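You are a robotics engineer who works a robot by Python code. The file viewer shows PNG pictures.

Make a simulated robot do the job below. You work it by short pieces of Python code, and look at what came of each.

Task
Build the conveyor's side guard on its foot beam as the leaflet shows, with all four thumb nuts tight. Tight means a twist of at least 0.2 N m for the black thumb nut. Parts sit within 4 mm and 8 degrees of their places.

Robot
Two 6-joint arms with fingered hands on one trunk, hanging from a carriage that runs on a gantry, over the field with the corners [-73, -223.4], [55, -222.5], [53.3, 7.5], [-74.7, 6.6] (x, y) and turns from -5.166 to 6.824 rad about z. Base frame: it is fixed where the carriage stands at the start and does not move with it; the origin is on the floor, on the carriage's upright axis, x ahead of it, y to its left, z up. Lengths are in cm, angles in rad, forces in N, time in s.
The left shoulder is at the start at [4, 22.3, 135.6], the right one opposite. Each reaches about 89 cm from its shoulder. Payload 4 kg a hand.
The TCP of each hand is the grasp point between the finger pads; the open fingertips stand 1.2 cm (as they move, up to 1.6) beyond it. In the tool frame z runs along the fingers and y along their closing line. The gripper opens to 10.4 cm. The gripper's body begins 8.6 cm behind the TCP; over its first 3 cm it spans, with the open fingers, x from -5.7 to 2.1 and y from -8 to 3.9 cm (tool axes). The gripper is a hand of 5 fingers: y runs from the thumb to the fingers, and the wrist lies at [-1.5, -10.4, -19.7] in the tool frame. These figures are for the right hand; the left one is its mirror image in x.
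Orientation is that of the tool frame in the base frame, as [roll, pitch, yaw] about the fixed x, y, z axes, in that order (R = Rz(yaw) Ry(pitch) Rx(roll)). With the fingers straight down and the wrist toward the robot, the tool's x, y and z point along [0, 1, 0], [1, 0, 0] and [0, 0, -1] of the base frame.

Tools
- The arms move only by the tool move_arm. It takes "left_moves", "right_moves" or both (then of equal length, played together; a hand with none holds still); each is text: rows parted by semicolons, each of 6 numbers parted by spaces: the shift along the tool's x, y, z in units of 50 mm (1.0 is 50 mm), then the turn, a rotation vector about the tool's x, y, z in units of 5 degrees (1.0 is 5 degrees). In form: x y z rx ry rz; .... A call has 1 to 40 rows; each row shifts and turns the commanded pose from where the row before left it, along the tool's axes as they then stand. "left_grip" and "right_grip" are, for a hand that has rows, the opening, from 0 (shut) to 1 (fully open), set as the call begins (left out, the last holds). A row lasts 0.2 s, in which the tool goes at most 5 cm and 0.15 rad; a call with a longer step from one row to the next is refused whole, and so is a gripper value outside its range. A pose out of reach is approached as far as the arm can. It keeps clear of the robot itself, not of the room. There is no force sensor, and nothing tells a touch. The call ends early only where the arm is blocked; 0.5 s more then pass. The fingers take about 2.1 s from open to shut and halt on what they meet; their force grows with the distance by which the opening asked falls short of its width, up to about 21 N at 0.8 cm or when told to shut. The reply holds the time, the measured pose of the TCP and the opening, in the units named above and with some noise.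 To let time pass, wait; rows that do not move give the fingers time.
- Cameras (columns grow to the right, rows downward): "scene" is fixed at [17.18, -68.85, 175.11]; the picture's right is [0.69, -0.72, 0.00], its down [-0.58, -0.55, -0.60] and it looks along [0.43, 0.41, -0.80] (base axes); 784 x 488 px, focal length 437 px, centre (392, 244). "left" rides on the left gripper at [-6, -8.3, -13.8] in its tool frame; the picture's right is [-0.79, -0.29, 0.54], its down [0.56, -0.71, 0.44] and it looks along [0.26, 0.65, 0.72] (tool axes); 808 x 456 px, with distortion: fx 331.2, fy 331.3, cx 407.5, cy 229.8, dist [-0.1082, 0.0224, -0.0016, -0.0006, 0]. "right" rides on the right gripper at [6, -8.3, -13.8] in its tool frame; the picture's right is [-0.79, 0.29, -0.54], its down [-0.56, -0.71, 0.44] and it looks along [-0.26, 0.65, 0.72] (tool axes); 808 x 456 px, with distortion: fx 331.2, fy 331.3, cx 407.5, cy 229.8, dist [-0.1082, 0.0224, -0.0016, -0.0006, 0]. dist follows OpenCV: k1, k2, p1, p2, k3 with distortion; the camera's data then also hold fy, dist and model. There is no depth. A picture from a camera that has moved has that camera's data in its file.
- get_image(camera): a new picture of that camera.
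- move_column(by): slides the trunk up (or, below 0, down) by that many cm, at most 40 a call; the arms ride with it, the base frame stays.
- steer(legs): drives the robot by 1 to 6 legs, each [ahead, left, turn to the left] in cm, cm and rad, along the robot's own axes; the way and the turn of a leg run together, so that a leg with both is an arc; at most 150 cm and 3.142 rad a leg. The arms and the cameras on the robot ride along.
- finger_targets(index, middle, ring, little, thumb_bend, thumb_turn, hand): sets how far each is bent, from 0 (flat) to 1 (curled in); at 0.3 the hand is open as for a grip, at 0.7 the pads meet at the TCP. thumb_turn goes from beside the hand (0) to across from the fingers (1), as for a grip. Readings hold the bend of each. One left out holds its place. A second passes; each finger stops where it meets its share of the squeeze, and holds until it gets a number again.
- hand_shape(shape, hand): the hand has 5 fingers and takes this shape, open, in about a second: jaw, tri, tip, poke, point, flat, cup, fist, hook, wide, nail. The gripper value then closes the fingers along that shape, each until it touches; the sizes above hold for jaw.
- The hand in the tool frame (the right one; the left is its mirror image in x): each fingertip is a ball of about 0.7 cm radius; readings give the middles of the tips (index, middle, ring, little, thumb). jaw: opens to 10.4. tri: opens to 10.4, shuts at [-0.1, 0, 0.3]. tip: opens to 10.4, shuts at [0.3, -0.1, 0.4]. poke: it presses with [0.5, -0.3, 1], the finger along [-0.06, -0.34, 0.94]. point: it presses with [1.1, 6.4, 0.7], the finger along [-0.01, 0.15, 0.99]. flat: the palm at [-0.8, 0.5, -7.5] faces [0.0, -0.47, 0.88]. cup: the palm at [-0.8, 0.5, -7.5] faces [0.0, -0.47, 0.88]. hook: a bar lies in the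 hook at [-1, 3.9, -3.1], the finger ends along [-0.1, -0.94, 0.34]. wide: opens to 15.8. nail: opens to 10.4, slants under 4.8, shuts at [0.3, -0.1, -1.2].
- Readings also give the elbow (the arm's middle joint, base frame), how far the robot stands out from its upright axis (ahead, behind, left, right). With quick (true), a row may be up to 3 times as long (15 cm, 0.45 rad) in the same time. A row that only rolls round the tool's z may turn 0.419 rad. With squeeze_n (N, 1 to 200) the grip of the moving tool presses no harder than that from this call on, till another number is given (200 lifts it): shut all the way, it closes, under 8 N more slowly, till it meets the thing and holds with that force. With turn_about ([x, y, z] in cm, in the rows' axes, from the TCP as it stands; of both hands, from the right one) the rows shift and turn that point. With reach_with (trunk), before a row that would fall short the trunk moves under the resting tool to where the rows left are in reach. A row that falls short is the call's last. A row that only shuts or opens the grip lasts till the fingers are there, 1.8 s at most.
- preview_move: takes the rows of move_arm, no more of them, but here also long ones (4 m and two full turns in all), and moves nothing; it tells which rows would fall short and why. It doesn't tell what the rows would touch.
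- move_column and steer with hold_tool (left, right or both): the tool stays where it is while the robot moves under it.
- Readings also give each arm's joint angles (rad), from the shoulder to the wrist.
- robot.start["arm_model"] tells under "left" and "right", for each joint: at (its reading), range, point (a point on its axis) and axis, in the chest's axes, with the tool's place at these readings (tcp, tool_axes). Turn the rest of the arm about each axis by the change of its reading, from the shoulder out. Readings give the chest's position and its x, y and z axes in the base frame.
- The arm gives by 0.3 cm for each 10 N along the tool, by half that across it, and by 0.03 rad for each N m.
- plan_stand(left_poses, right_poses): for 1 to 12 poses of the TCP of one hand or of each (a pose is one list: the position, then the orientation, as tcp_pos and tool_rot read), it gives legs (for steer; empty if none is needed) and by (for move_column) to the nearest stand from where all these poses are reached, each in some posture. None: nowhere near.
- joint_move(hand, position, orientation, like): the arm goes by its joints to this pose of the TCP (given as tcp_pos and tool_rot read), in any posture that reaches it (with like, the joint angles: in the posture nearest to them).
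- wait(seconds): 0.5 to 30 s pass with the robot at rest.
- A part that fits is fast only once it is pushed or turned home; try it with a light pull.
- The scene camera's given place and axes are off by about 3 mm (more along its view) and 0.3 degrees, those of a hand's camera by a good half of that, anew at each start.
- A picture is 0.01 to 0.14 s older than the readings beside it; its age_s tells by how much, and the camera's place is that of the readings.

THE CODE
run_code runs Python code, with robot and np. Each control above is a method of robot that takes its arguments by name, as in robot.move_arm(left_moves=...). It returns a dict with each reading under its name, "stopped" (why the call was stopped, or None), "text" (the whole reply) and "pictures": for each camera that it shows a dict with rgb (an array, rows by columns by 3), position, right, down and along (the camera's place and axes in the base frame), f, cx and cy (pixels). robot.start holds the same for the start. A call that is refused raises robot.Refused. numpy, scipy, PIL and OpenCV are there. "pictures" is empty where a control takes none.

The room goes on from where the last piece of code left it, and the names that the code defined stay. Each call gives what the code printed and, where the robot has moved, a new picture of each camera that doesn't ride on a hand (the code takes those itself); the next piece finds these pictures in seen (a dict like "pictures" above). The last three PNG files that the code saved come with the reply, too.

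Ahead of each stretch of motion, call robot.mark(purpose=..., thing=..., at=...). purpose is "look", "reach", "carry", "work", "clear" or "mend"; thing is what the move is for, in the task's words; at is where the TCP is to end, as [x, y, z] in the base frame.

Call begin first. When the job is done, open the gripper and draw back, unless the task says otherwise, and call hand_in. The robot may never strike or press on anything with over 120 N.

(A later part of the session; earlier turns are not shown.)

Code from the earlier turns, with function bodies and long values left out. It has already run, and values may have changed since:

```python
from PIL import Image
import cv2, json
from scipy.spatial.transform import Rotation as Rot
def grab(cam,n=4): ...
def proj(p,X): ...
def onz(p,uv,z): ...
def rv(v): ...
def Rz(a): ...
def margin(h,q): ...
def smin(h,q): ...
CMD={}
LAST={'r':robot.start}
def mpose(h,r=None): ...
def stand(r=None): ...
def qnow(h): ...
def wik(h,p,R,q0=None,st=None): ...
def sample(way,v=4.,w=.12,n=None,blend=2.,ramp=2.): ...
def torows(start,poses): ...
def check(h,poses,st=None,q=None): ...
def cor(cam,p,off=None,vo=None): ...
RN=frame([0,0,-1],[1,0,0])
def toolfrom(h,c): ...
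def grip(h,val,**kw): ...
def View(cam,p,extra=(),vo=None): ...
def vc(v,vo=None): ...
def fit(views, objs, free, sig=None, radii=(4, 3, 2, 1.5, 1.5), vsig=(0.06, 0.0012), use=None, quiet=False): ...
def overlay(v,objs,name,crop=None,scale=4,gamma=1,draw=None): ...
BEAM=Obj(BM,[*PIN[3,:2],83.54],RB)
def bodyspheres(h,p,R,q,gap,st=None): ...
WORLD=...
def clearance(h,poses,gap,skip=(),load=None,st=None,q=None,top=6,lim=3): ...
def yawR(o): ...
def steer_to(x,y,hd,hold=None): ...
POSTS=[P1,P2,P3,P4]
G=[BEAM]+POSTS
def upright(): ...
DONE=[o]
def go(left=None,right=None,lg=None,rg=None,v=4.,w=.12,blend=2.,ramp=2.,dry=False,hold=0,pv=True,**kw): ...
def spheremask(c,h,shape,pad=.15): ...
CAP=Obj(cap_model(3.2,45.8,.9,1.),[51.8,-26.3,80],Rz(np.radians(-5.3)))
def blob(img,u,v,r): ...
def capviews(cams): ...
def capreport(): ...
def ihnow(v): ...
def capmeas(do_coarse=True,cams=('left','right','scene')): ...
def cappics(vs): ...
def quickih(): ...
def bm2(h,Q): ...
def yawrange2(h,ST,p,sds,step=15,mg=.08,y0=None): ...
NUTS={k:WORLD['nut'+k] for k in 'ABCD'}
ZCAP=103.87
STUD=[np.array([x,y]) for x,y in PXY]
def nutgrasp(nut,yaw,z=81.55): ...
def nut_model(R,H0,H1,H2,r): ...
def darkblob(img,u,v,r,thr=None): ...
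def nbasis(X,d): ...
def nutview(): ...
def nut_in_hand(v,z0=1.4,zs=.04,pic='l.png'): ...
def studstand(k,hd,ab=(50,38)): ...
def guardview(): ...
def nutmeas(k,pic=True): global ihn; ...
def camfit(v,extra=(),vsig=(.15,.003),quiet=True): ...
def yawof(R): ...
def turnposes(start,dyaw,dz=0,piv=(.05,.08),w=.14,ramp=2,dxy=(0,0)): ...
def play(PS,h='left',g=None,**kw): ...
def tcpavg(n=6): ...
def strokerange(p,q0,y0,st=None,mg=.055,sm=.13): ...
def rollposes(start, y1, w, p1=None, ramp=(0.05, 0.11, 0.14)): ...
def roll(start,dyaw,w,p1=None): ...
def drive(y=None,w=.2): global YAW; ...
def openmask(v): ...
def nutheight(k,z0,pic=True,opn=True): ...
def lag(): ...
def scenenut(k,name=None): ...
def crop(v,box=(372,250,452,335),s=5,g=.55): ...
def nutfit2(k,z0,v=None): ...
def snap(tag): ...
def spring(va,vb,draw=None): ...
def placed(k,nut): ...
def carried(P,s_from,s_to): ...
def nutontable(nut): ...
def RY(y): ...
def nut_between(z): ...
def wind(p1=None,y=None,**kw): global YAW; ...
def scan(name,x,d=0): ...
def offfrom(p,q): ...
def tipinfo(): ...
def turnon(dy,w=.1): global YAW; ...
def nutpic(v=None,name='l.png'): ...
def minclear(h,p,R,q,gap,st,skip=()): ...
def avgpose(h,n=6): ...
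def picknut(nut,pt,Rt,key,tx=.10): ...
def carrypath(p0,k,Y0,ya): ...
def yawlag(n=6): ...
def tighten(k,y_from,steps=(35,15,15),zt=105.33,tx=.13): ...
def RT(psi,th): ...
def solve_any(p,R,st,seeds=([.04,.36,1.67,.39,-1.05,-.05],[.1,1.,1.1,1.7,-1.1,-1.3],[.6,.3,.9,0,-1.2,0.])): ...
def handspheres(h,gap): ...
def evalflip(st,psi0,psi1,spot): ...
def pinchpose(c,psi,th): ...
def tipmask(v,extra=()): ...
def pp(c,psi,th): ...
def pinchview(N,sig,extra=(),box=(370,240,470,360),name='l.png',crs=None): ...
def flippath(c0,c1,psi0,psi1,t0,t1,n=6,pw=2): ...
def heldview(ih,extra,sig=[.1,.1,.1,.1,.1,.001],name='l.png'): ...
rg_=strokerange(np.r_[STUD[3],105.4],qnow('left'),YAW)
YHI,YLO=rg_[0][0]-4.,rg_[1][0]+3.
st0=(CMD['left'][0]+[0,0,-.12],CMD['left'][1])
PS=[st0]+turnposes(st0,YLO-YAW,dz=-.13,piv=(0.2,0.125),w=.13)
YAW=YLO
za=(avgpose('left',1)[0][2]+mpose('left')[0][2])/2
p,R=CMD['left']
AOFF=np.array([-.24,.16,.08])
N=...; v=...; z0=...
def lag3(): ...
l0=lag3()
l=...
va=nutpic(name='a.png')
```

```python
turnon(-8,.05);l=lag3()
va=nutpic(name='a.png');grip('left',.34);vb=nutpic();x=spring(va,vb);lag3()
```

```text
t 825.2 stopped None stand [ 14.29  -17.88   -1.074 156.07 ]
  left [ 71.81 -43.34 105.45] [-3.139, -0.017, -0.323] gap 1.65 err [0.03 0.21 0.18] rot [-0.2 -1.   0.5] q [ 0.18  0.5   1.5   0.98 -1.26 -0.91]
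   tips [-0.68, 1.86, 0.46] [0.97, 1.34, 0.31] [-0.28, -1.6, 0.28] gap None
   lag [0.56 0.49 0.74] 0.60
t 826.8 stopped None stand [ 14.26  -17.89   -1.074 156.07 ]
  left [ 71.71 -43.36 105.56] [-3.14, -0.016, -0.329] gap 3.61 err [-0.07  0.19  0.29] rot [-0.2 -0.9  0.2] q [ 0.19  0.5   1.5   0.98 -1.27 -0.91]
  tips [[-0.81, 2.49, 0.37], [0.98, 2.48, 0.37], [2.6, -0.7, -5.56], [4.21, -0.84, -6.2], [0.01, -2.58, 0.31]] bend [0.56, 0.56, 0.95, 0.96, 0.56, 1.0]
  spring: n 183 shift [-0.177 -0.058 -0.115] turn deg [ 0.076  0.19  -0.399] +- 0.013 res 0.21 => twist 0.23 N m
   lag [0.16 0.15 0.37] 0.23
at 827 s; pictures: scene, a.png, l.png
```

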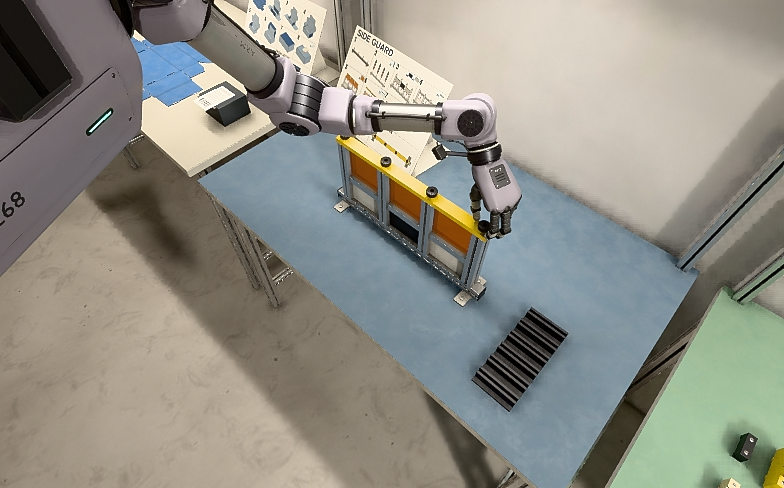

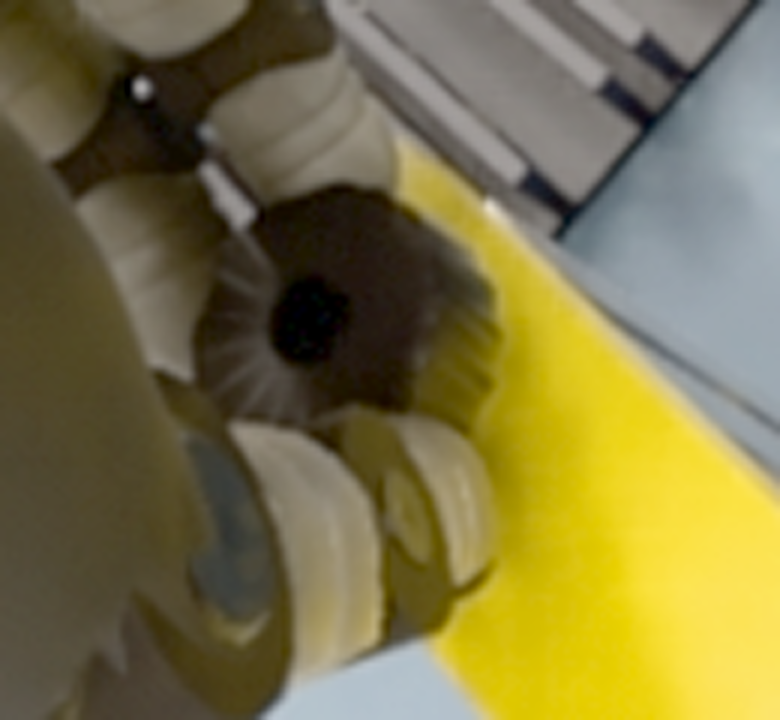

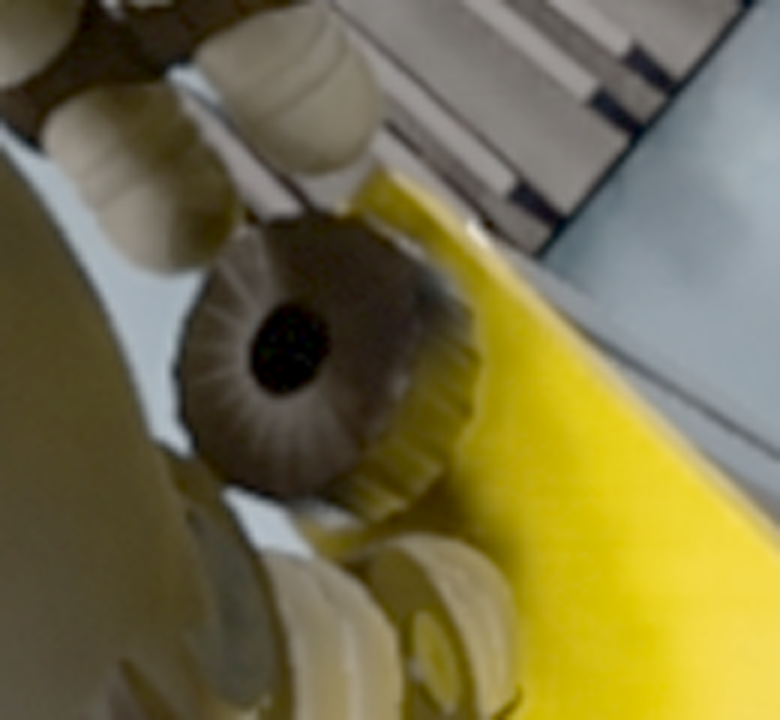

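```python
p,R=CMD['left'];go(left=[(p+[0,0,-.13],R)],v=.3);l0=lag3()
drive(y=YAW-22,w=.06);tipinfo();l=lag3()
t=LAST['r']['left_fingertips']
if not(l-l0>.65 or t[1][1]<1.1 or abs(t[4][0])>.3): turnon(-12,.06);l=lag3()
va=nutpic(name='a.png');grip('left',.34);vb=nutpic();x=spring(va,vb);lag3()
```

```text
t 827.4 stopped None stand [ 14.26  -17.88   -1.074 156.07 ]
  left [ 71.7  -43.26 105.28] [-3.14, -0.016, -0.329] gap 3.59 err [-0.08  0.29  0.14] rot [-0.2 -0.9  0.2] q [ 0.19  0.5   1.49  0.98 -1.26 -0.92]
   lag [0.15 0.15 0.25] 0.18
t 830.0 stopped None stand [ 14.28  -17.91   -1.074 156.07 ]
  left [ 71.74 -43.52 105.27] [-3.141, -0.014, -0.706] gap 1.72 err [-0.04  0.03  0.13] rot [-0.5 -0.6  0.5] q [ 0.34  0.48  1.3   1.08 -1.49 -1.33]
   tips [-0.67, 1.71, 0.37] [0.96, 1.33, 0.36] [-0.15, -1.71, 0.23] gap None
   lag [0.34 0.55 0.65] 0.51
t 831.1 stopped None stand [ 14.29  -17.91   -1.074 156.07 ]
  left [ 71.72 -43.54 105.27] [-3.14, -0.014, -0.918] gap 1.72 err [-0.06  0.01  0.13] rot [-0.6 -0.6  0.4] q [ 0.43  0.45  1.18  1.05 -1.63 -1.55]
   tips [-0.67, 1.71, 0.37] [0.98, 1.11, 0.29] [-0.19, -1.6, 0.21] gap None
   lag [0.27 0.4  0.62] 0.43
t 832.6 stopped None stand [ 14.26  -17.89   -1.074 156.07 ]
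  left [ 71.59 -43.43 105.28] [-3.139, -0.009, -0.925] gap 3.61 err [-0.19  0.12  0.14] rot [-0.3 -0.4  0. ] q [ 0.44  0.45  1.18  1.05 -1.64 -1.55]
  tips [[-0.78, 2.43, 0.45], [0.92, 2.5, 0.26], [2.55, -0.69, -5.6], [4.25, -0.99, -6.32], [-0.01, -2.58, 0.22]] bend [0.56, 0.57, 0.95, 0.97, 0.56, 1.0]
  spring: n 226 shift [-0.147  0.096 -0.024] turn deg [ 0.2    0.055 -0.413] +- 0.003 res 0.06 => twist 0.24 N m
   lag [0.03 0.   0.02] 0.02
at 833 s; pictures: scene, a.png, l.png
```

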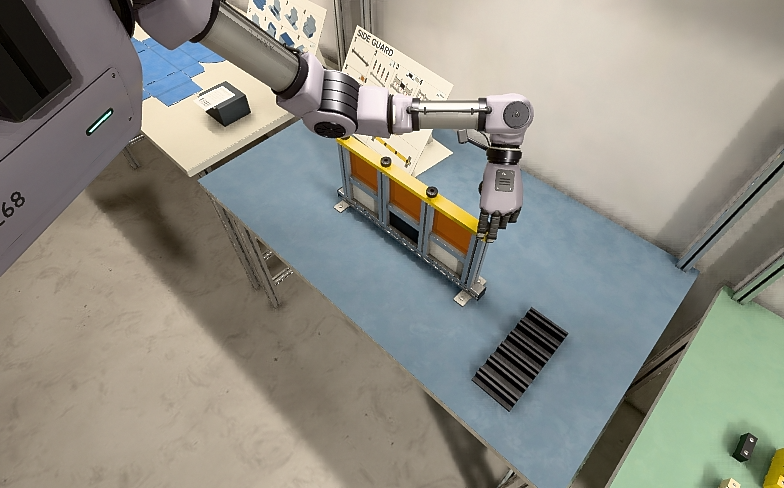

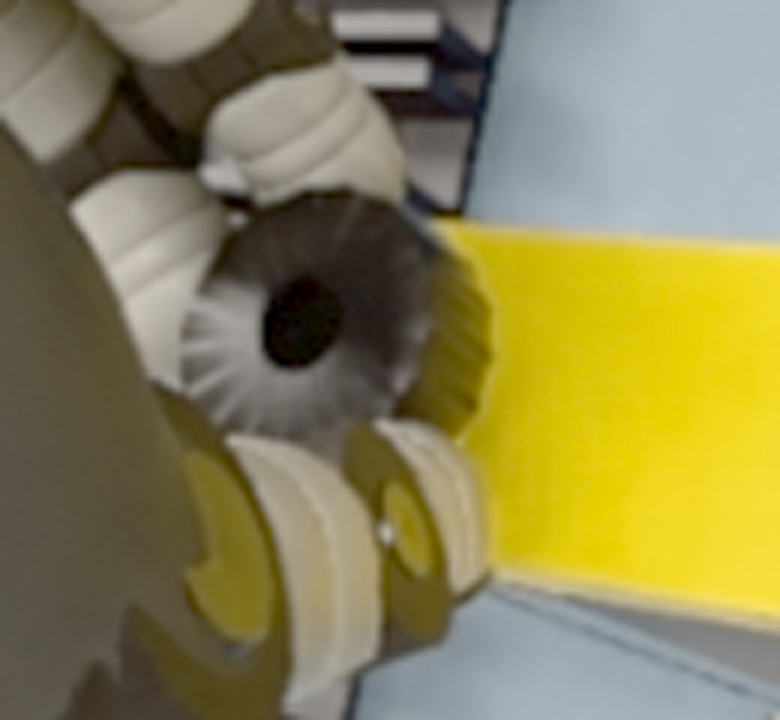

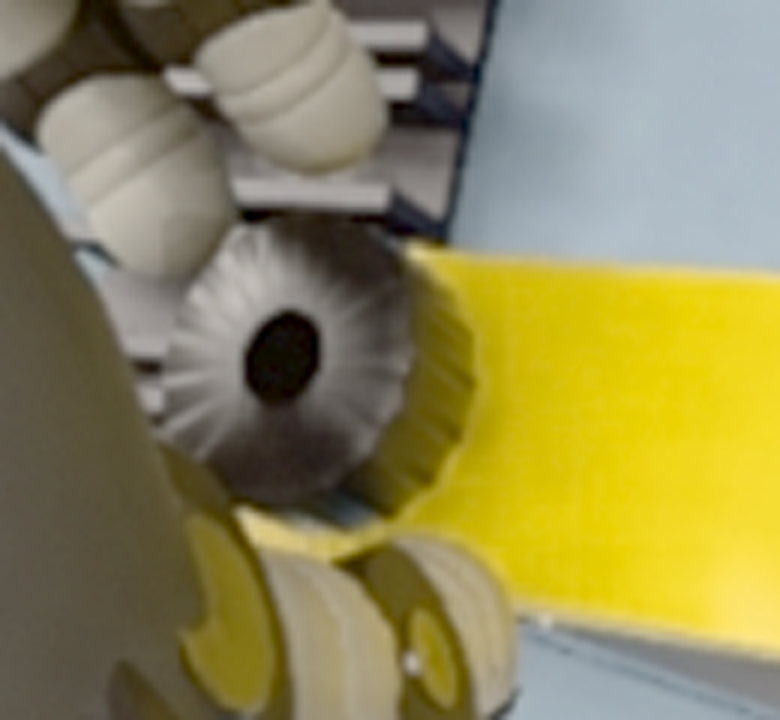

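```python
def ribs(v,k,draw=None):
    v=dict(v,vo=np.zeros(6));camfit(v);c=vc(v);g=cv2.cvtColor(v['p']['rgb'],cv2.COLOR_RGB2GRAY).astype(np.float32)
    h,_=darkblob(v['p']['rgb'],*darkblob(v['p']['rgb'],407,297,11)[0],11);C=onz(c,h,ZCAP+1.6)
    a=np.radians(np.arange(0,360,1.));rr=np.linspace(.75,1.15,9)
    W=np.array([[C[0]+r*np.cos(t),C[1]+r*np.sin(t),C[2]] for r in rr for t in a]);uv=proj(c,W).astype(np.float32)
    I=cv2.remap(g,uv[:,0].reshape(9,-1),uv[:,1].reshape(9,-1),cv2.INTER_CUBIC).mean(0);I=np.log(I+8)
    from scipy.ndimage import gaussian_filter1d as gf
    d=I-gf(I,7,mode='wrap');return d,C
dA,C=ribs(vb,3);F=np.abs(np.fft.rfft(dA));print(C.round(2),[(int(i),round(float(F[i]),1)) for i in np.argsort(-F)[:6]])
vb0=vb
p,R=CMD['left'];go(left=[(p-R@[.2,0,0]+[0,0,.04],R)],v=.3);l0=lag3()
drive(y=YAW-9,w=.06);tipinfo();l=lag3()
while YAW-YLO>6:
    t=LAST['r']['left_fingertips']
    if l-l0>.62 or t[1][1]<1.0 or abs(t[4][0])>.35: break
    turnon(-6,.06);l=lag3()
va=nutpic(name='a.png');grip('left',.34);vb=nutpic();x=spring(va,vb);lag3()
dB,C=ribs(vb,3);cc=[float(dA@np.roll(dB,s)) for s in range(-10,31)];print(YAW,np.round(cc,1))
```

```text
[ 71.74 -43.42 105.47] [(18, 11.6), (20, 9.4), (15, 6.5), (22, 6.0), (19, 5.9), (17, 4.3)]
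t 833.2 stopped None stand [ 14.25  -17.88   -1.074 156.07 ]
  left [ 71.52 -43.16 105.44] [-3.139, -0.01, -0.925] gap 3.56 err [-0.13  0.23  0.26] rot [-0.4 -0.5  0. ] q [ 0.42  0.46  1.19  1.06 -1.64 -1.54]
   lag [-0.06  0.    0.01] -0.02
t 835.4 stopped None stand [ 14.27  -17.88   -1.074 156.07 ]
  left [ 71.52 -43.18 105.4 ] [-3.136, -0.011, -1.079] gap 1.61 err [-0.13  0.21  0.22] rot [-0.4 -0.6  0.2] q [ 0.49  0.43  1.09  1.01 -1.72 -1.7 ]
   tips [-0.66, 1.39, 0.38] [1.1, 1.57, 0.36] [-0.24, -1.64, 0.34] gap None
   lag [0.14 0.18 0.34] 0.22
t 836.2 stopped None stand [ 14.27  -17.87   -1.074 156.07 ]
  left [ 71.56 -43.15 105.41] [-3.132, -0.009, -1.184] gap 1.58 err [-0.09  0.24  0.23] rot [-0.3 -0.7  0.2] q [ 0.54  0.41  1.02  0.96 -1.78 -1.82]
   tips [-0.7, 1.46, 0.37] [1.1, 1.57, 0.36] [-0.35, -1.66, 0.19] gap None
   lag [0.11 0.16 0.4 ] 0.22
t 836.9 stopped None stand [ 14.27  -17.87   -1.074 156.06 ]
  left [ 71.49 -43.01 105.26] [-3.134, -0.009, -1.284] gap 1.58 err [-0.16  0.38  0.08] rot [-0.4 -0.6  0.4] q [ 0.59  0.39  0.96  0.92 -1.82 -1.92]
   tips [-0.72, 1.37, 0.37] [1.1, 1.57, 0.36] [-0.35, -1.66, 0.19] gap None
   lag [0.44 0.43 0.62] 0.50
t 837.7 stopped None stand [ 14.26  -17.86   -1.074 156.07 ]
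  left [ 71.47 -43.03 105.26] [-3.134, -0.006, -1.387] gap 1.51 err [-0.18  0.36  0.08] rot [-0.3 -0.5  0.5] q [ 0.64  0.37  0.87  0.86 -1.86 -2.04]
   tips [-0.65, 1.34, 0.44] [1.1, 1.57, 0.36] [-0.24, -1.45, 0.24] gap None
   lag [0.42 0.53 0.67] 0.54
t 839.2 stopped None stand [ 14.26  -17.89   -1.074 156.07 ]
  left [ 71.44 -43.22 105.43] [-3.135, -0.005, -1.396] gap 3.56 err [-0.21  0.17  0.25] rot [-0.2 -0.4  0. ] q [ 0.64  0.36  0.87  0.85 -1.87 -2.05]
  tips [[-0.74, 2.45, 0.39], [0.96, 2.45, 0.35], [2.65, -0.71, -5.61], [4.18, -0.93, -6.32], [-0.05, -2.52, 0.27]] bend [0.57, 0.57, 0.96, 0.97, 0.56, 1.0]
  spring: n 173 shift [-0.047 -0.116  0.089] turn deg [-0.018 -0.037 -0.502] +- 0.004 res 0.08 => twist 0.29 N m
   lag [-0.01  0.02  0.19] 0.06
-170.0 [ 0.5  0.3  0.2 -0.  -0.2 -0.3 -0.4 -0.5 -0.5 -0.4 -0.4 -0.3 -0.1  0.   0.2  0.3  0.5  0.6  0.7  0.6  0.5  0.4  0.2  0.1 -0.1 -0.2 -0.2 -0.3 -0.2
 -0.2 -0.2 -0.2 -0.1 -0.1 -0.   0.1  0.2  0.3  0.3  0.3  0.3]
at 839 s; pictures: scene, a.png, l.png
```

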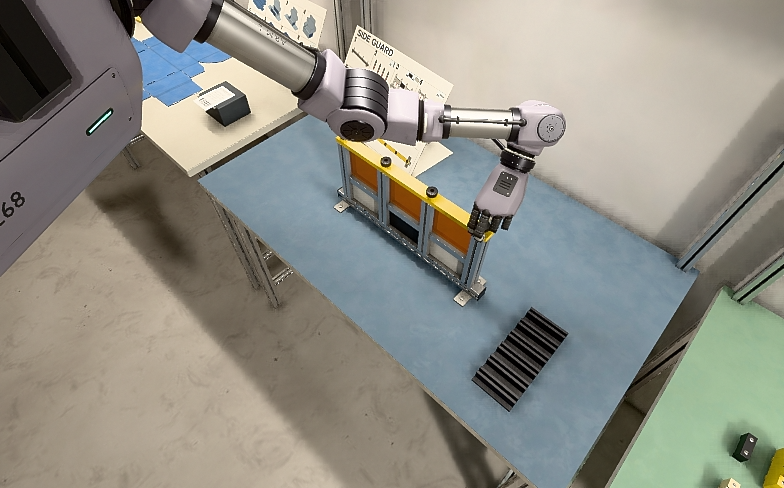

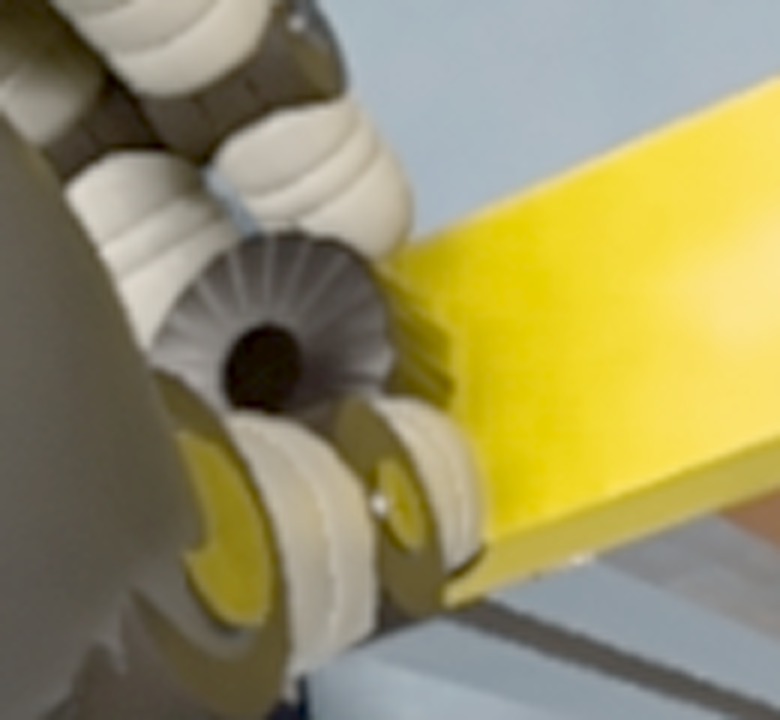

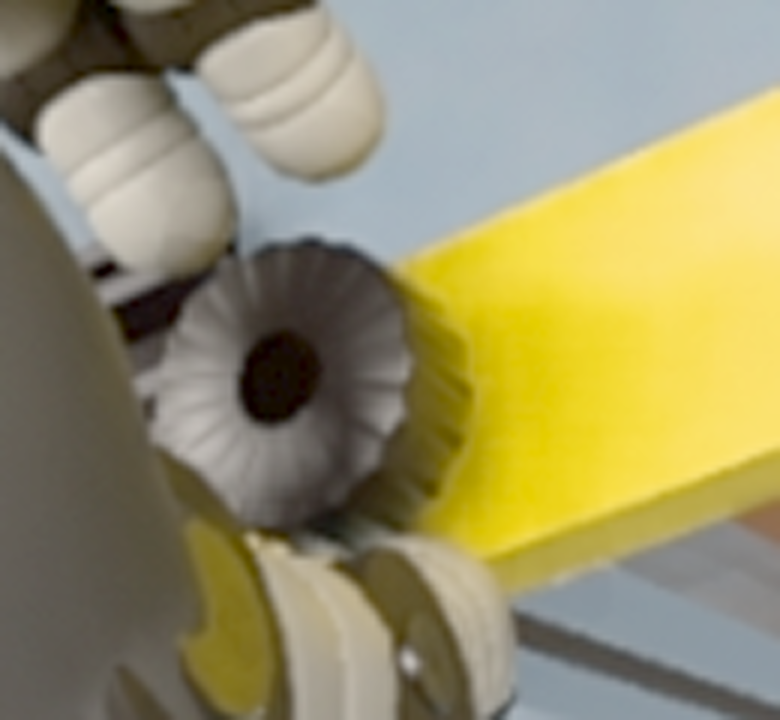

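```python
placed(3,NUTS['C']) if 'nut4' not in WORLD else None
WORLD.pop('nutC',None)
p0,R0=CMD['left'];up=(p0+[0,0,3.4],R0)
for tgt in[(np.array([54,-24,116.]),RY(-50)),(np.array([54,-20,116.]),RY(-40)),(np.array([56,-24,114.]),RY(-60))]:
    PS=sample([CMD['left'],up,tgt],4,.145,None,1.5,2.);ok,msg,q=check('left',PS);print(ok,msg)
    if ok: clearance('left',PS[2:],6,lim=4);break
r=robot.preview_move(left_moves=torows(CMD['left'],PS));print(r['text'][:200])
```

```text
False fail at [ 55.2 -25.3 115.5] [-0.82  0.56  2.51  0.02 -1.08  0.59]
False fail at [ 60.5 -28.6 113.3] [-0.95  1.35  2.25  0.2  -0.43  0.8 ]
True n 16 margin 0.04 smin 0.05 dq 0.33 q [-0.94  0.75  2.47 -0.03 -0.9   0.78]
  clearance: [('nut4', 'tip', 3.4, 0)]
every row is in reach
left fingertips at the last pose, as now bent (base frame): [[56.2, -26.3, 113.6], [57.9, -25.5, 113.7], [57.6, -21.9, 119.6], [58.9, -20.9, 120.3], [54.4, -21.5, 113.7]]
at 839 s; pictures: scene
```

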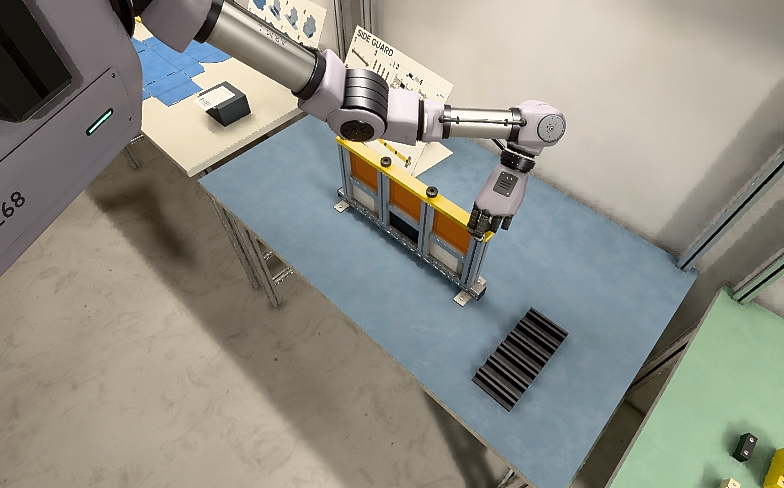

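```python
cs_=cor('scene',seen['scene']);GP=np.array([[71.5,y,z] for y in np.linspace(-45,0,16) for z in(83,90,97,105)]);o_=cs_['position'];D_=GP-o_;D_/=np.linalg.norm(D_,axis=1)[:,None]
out=[]
for x in(56,60,64):
  for y in(-10,-20,-30):
    for z in(116,121,126):
      for yaw in(-130,-100,-70):
        for pit in(0,25):
            R=Rz(np.radians(yaw))@rv([0,-np.radians(pit),0])@RN;tgt=(np.array([x,y,z],float),R)
            PS=sample([CMD['left'],up,tgt],6,.25,None,1.5,1.);q=qnow('left');m=9;s=9;okk=True
            for P in PS:
                q,ok=wik('left',*P,q)
                if not ok: okk=False;break
                m=min(m,margin('left',q));s=min(s,smin('left',q))
            if not okk or s<.13 or m<.05 or q[1]<-.1: continue
            S,nm=bodyspheres('left',*tgt,q,10.4);V_=S[:,:3]-o_;dd=np.linalg.norm(V_[:,None]-(V_@D_.T)[:,:,None]*D_[None],axis=2)-S[:,3:]
            out.append((int((dd.min(0)<0).sum()),len(PS),x,y,z,yaw,pit,round(float(m),2),round(float(s),2),minclear('left',*tgt,q,10.4,stand())[0]))
for o in sorted(out)[:14]: print(o)
```

```text
(2, 5, 64, -30, 116, -130, 25, 0.07, 0.14, 8.1)
at 839 s; pictures: none, as the robot has not moved
```

```python
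tgt=(np.array([68,-40,112.5]),RY(-140));path=[up,tgt]
PS=go(left=path,v=3.5,w=.14,blend=1.2,dry=True);q=clearance('left',PS['left'][2:],7,lim=4)
sE=np.array([-3,-12,-.72,156.07])
for t in(.25,.5,.75,1):
    st=stand()*(1-t)+sE*t;P=carried(tgt,stand(),st);clearance('left',[P],10.4,st=st,q=q,lim=9,top=2)
S,nm=bodyspheres('left',*P,q,10.4,sE);V_=S[:,:3]-o_;dd=np.linalg.norm(V_[:,None]-(V_@D_.T)[:,:,None]*D_[None],axis=2)-S[:,3:];print(P[0],(dd.min(0)<0).sum(),carried(CMD['right'],stand(),sE)[0])
ok,msg,q=check('left',PS['left'])
if ok and 'every row is in reach' in robot.preview_move(left_moves=torows(CMD['left'],PS['left']))['text']:
    robot.mark(purpose='clear',thing='side guard',at=[float(x) for x in P[0]])
    go(left=path,v=3.5,w=.14,blend=1.2,lg=1.)
    steer_to(*sE[:3])
```

```text
left n 7 margin 0.06 smin 0.18 dq 0.22 q [ 0.21  0.62  1.67  1.26 -1.65 -1.19]
  preview: every row is in reach
left fingertips at the last pose, as now bent (base frame): [[65.4, -40.7, 112.2], [66.5, -42.2, 112.3], [69.9, -41.3, 118.3], [71.1, -42.4, 119.0], [69.8, -38.1, 112.4]]
  clearance: [('nut4', 'tip', 3.9, 0)]
  clearance: [('nut3', 'tip', 6.1, 0), ('post3', 'tip', 7.1, 0)]
  clearance: [('cap', 'tip', 8.4, 0)]
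  clearance: []
  clearance: []
[ 55.072 -14.123 112.5  ] 3 [ -2.293 -61.92  116.08 ]
t 841.0 stopped None stand [ 14.26  -17.88   -1.074 156.07 ]
  left [ 67.82 -39.65 112.65] [-3.135, -0.007, -0.873] gap 10.24 err [-0.18  0.35  0.15] rot [-0.1 -0.5 -0. ] q [ 0.19  0.63  1.7   1.25 -1.64 -1.18]
t 842.7 stopped None stand [ -3.02  -11.9    -0.719 156.19 ]
  left [ 54.8  -13.85 112.61] [-3.135, -0.007, -0.52] gap 10.24 err [-0.26  0.11 -0.01] rot [ 0.1 -0.5 -0.1] q [ 0.19  0.62  1.69  1.26 -1.64 -1.18]
  right [ -2.56 -61.67 116.26] [3.139, 0.0, 0.5] gap 4.8 err [-0.31  0.16  0.06] rot [-0.1 -0.1 -0.1] q [-0.52  0.57  2.4   0.04 -1.31  0.78]
at 843 s; pictures: scene
```

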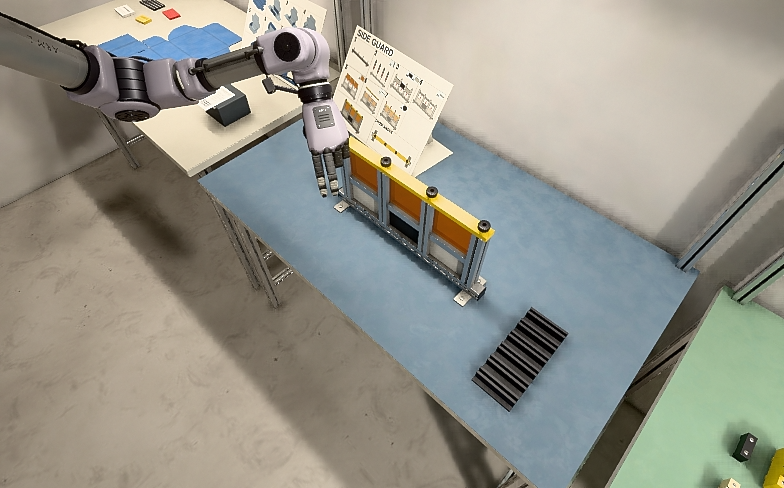

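```python
sc=View('scene',grab('scene',8),[]);sc['mask']=np.maximum(spheremask(vc(sc),'left',sc['mask'].shape,pad=0),spheremask(vc(sc),'right',sc['mask'].shape))
upright();objs=G+DONE
fit([sc],objs,[],use=[CAP,BEAM]+POSTS,radii=(2,1.5,1.2),vsig=(.1,.001),quiet=True);print(sc['vo'][:3].round(2),np.degrees(sc['vo'][3:]).round(2))
overlay(sc,objs,'s.png',(325,115,515,315),6,gamma=.8)
a=robot.start['pictures']['scene']['rgb'];b=sc['p']['rgb'];Image.fromarray(np.vstack([a,b]).astype(np.uint8)).resize((1176,1464)).save('a.png')
vl=grab('left',2);Image.fromarray(vl['rgb'].astype(np.uint8)).resize((1212,684)).save('l.png')
```

```text
[ 0.05 -0.02  0.06] [-0.   -0.01 -0.01]
at 843 s; pictures: s.png, a.png, l.png
```

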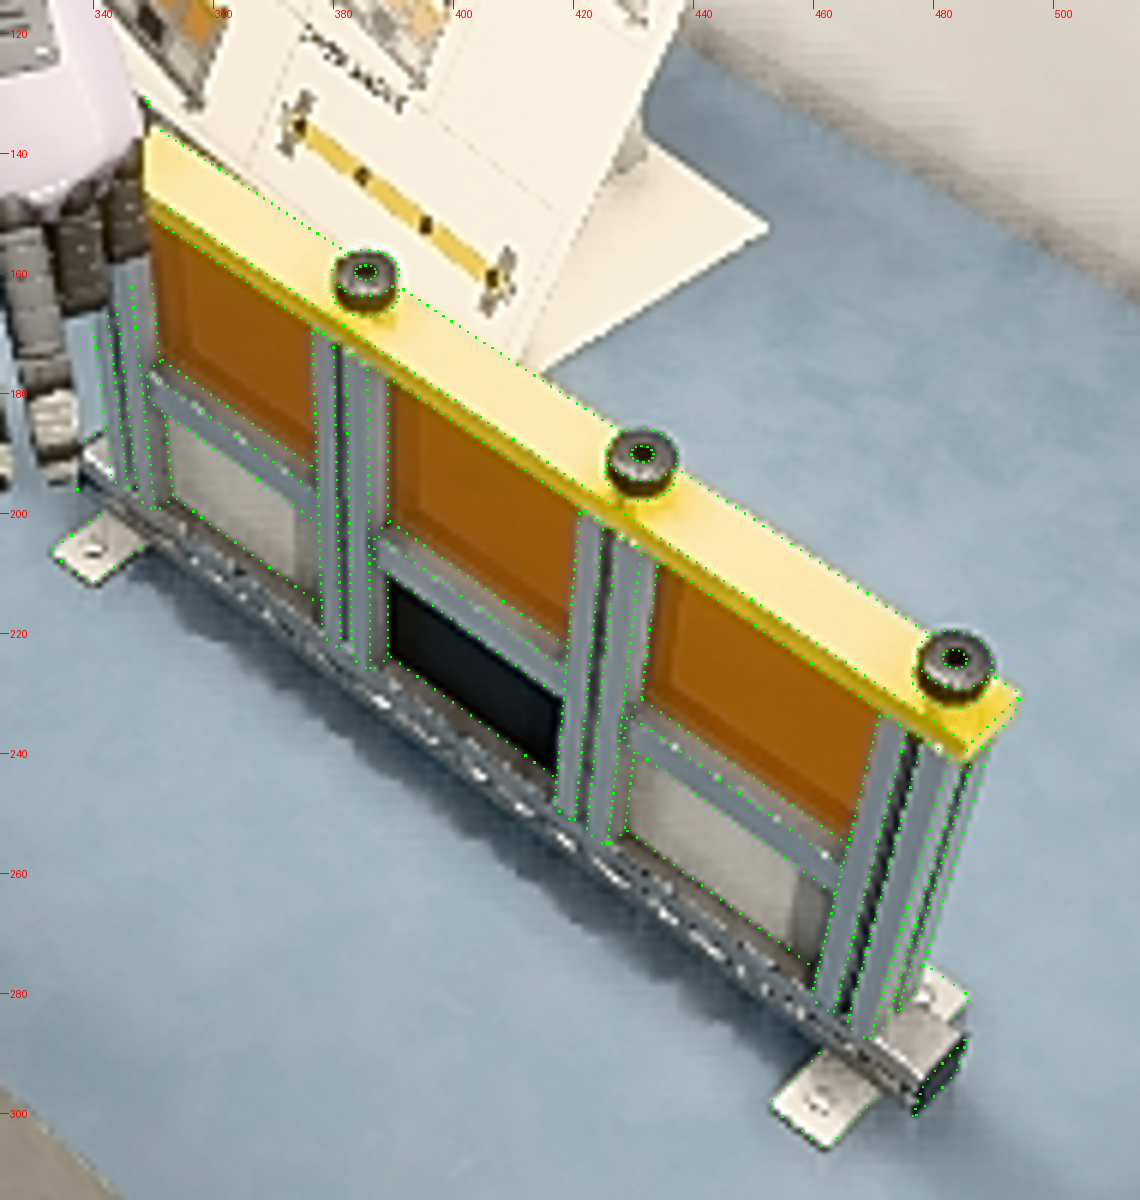

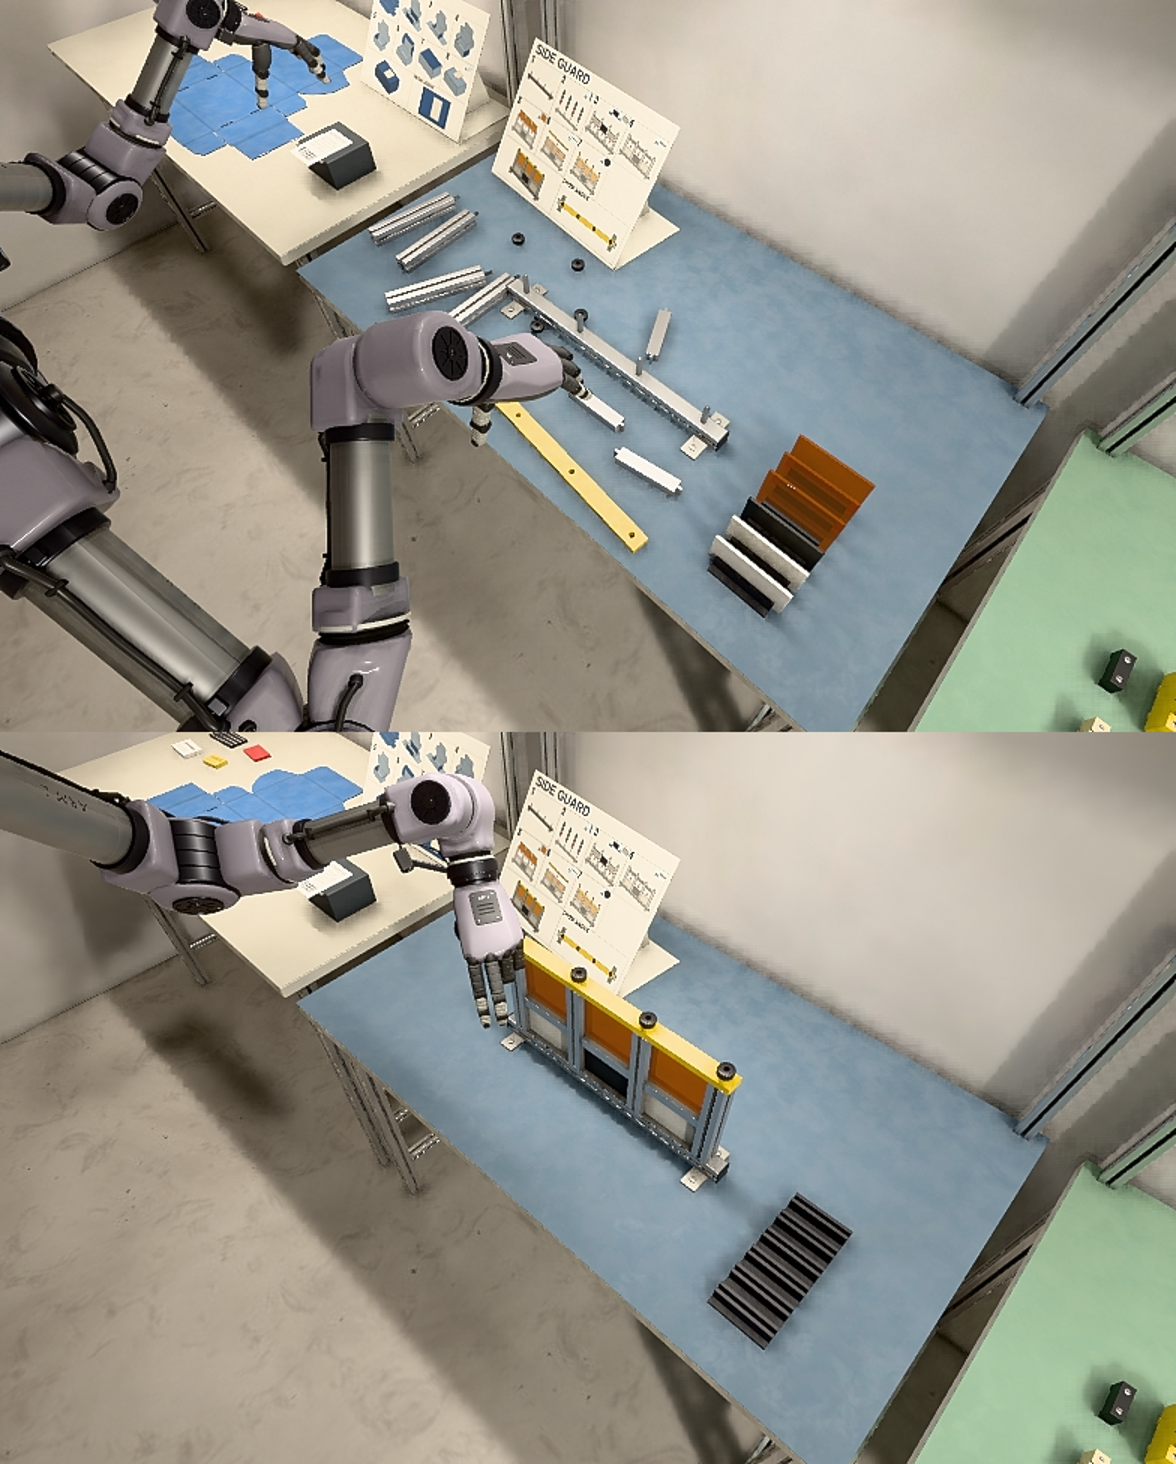

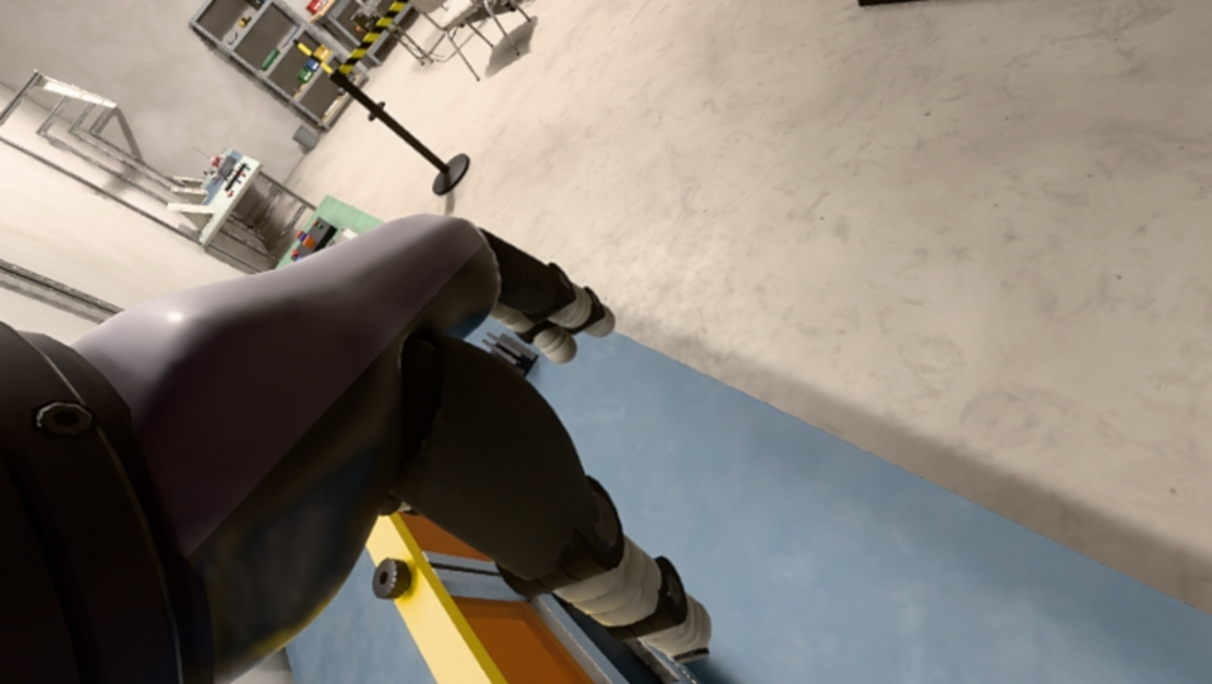

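Request:
hand_in()

```text
Handed in.
```

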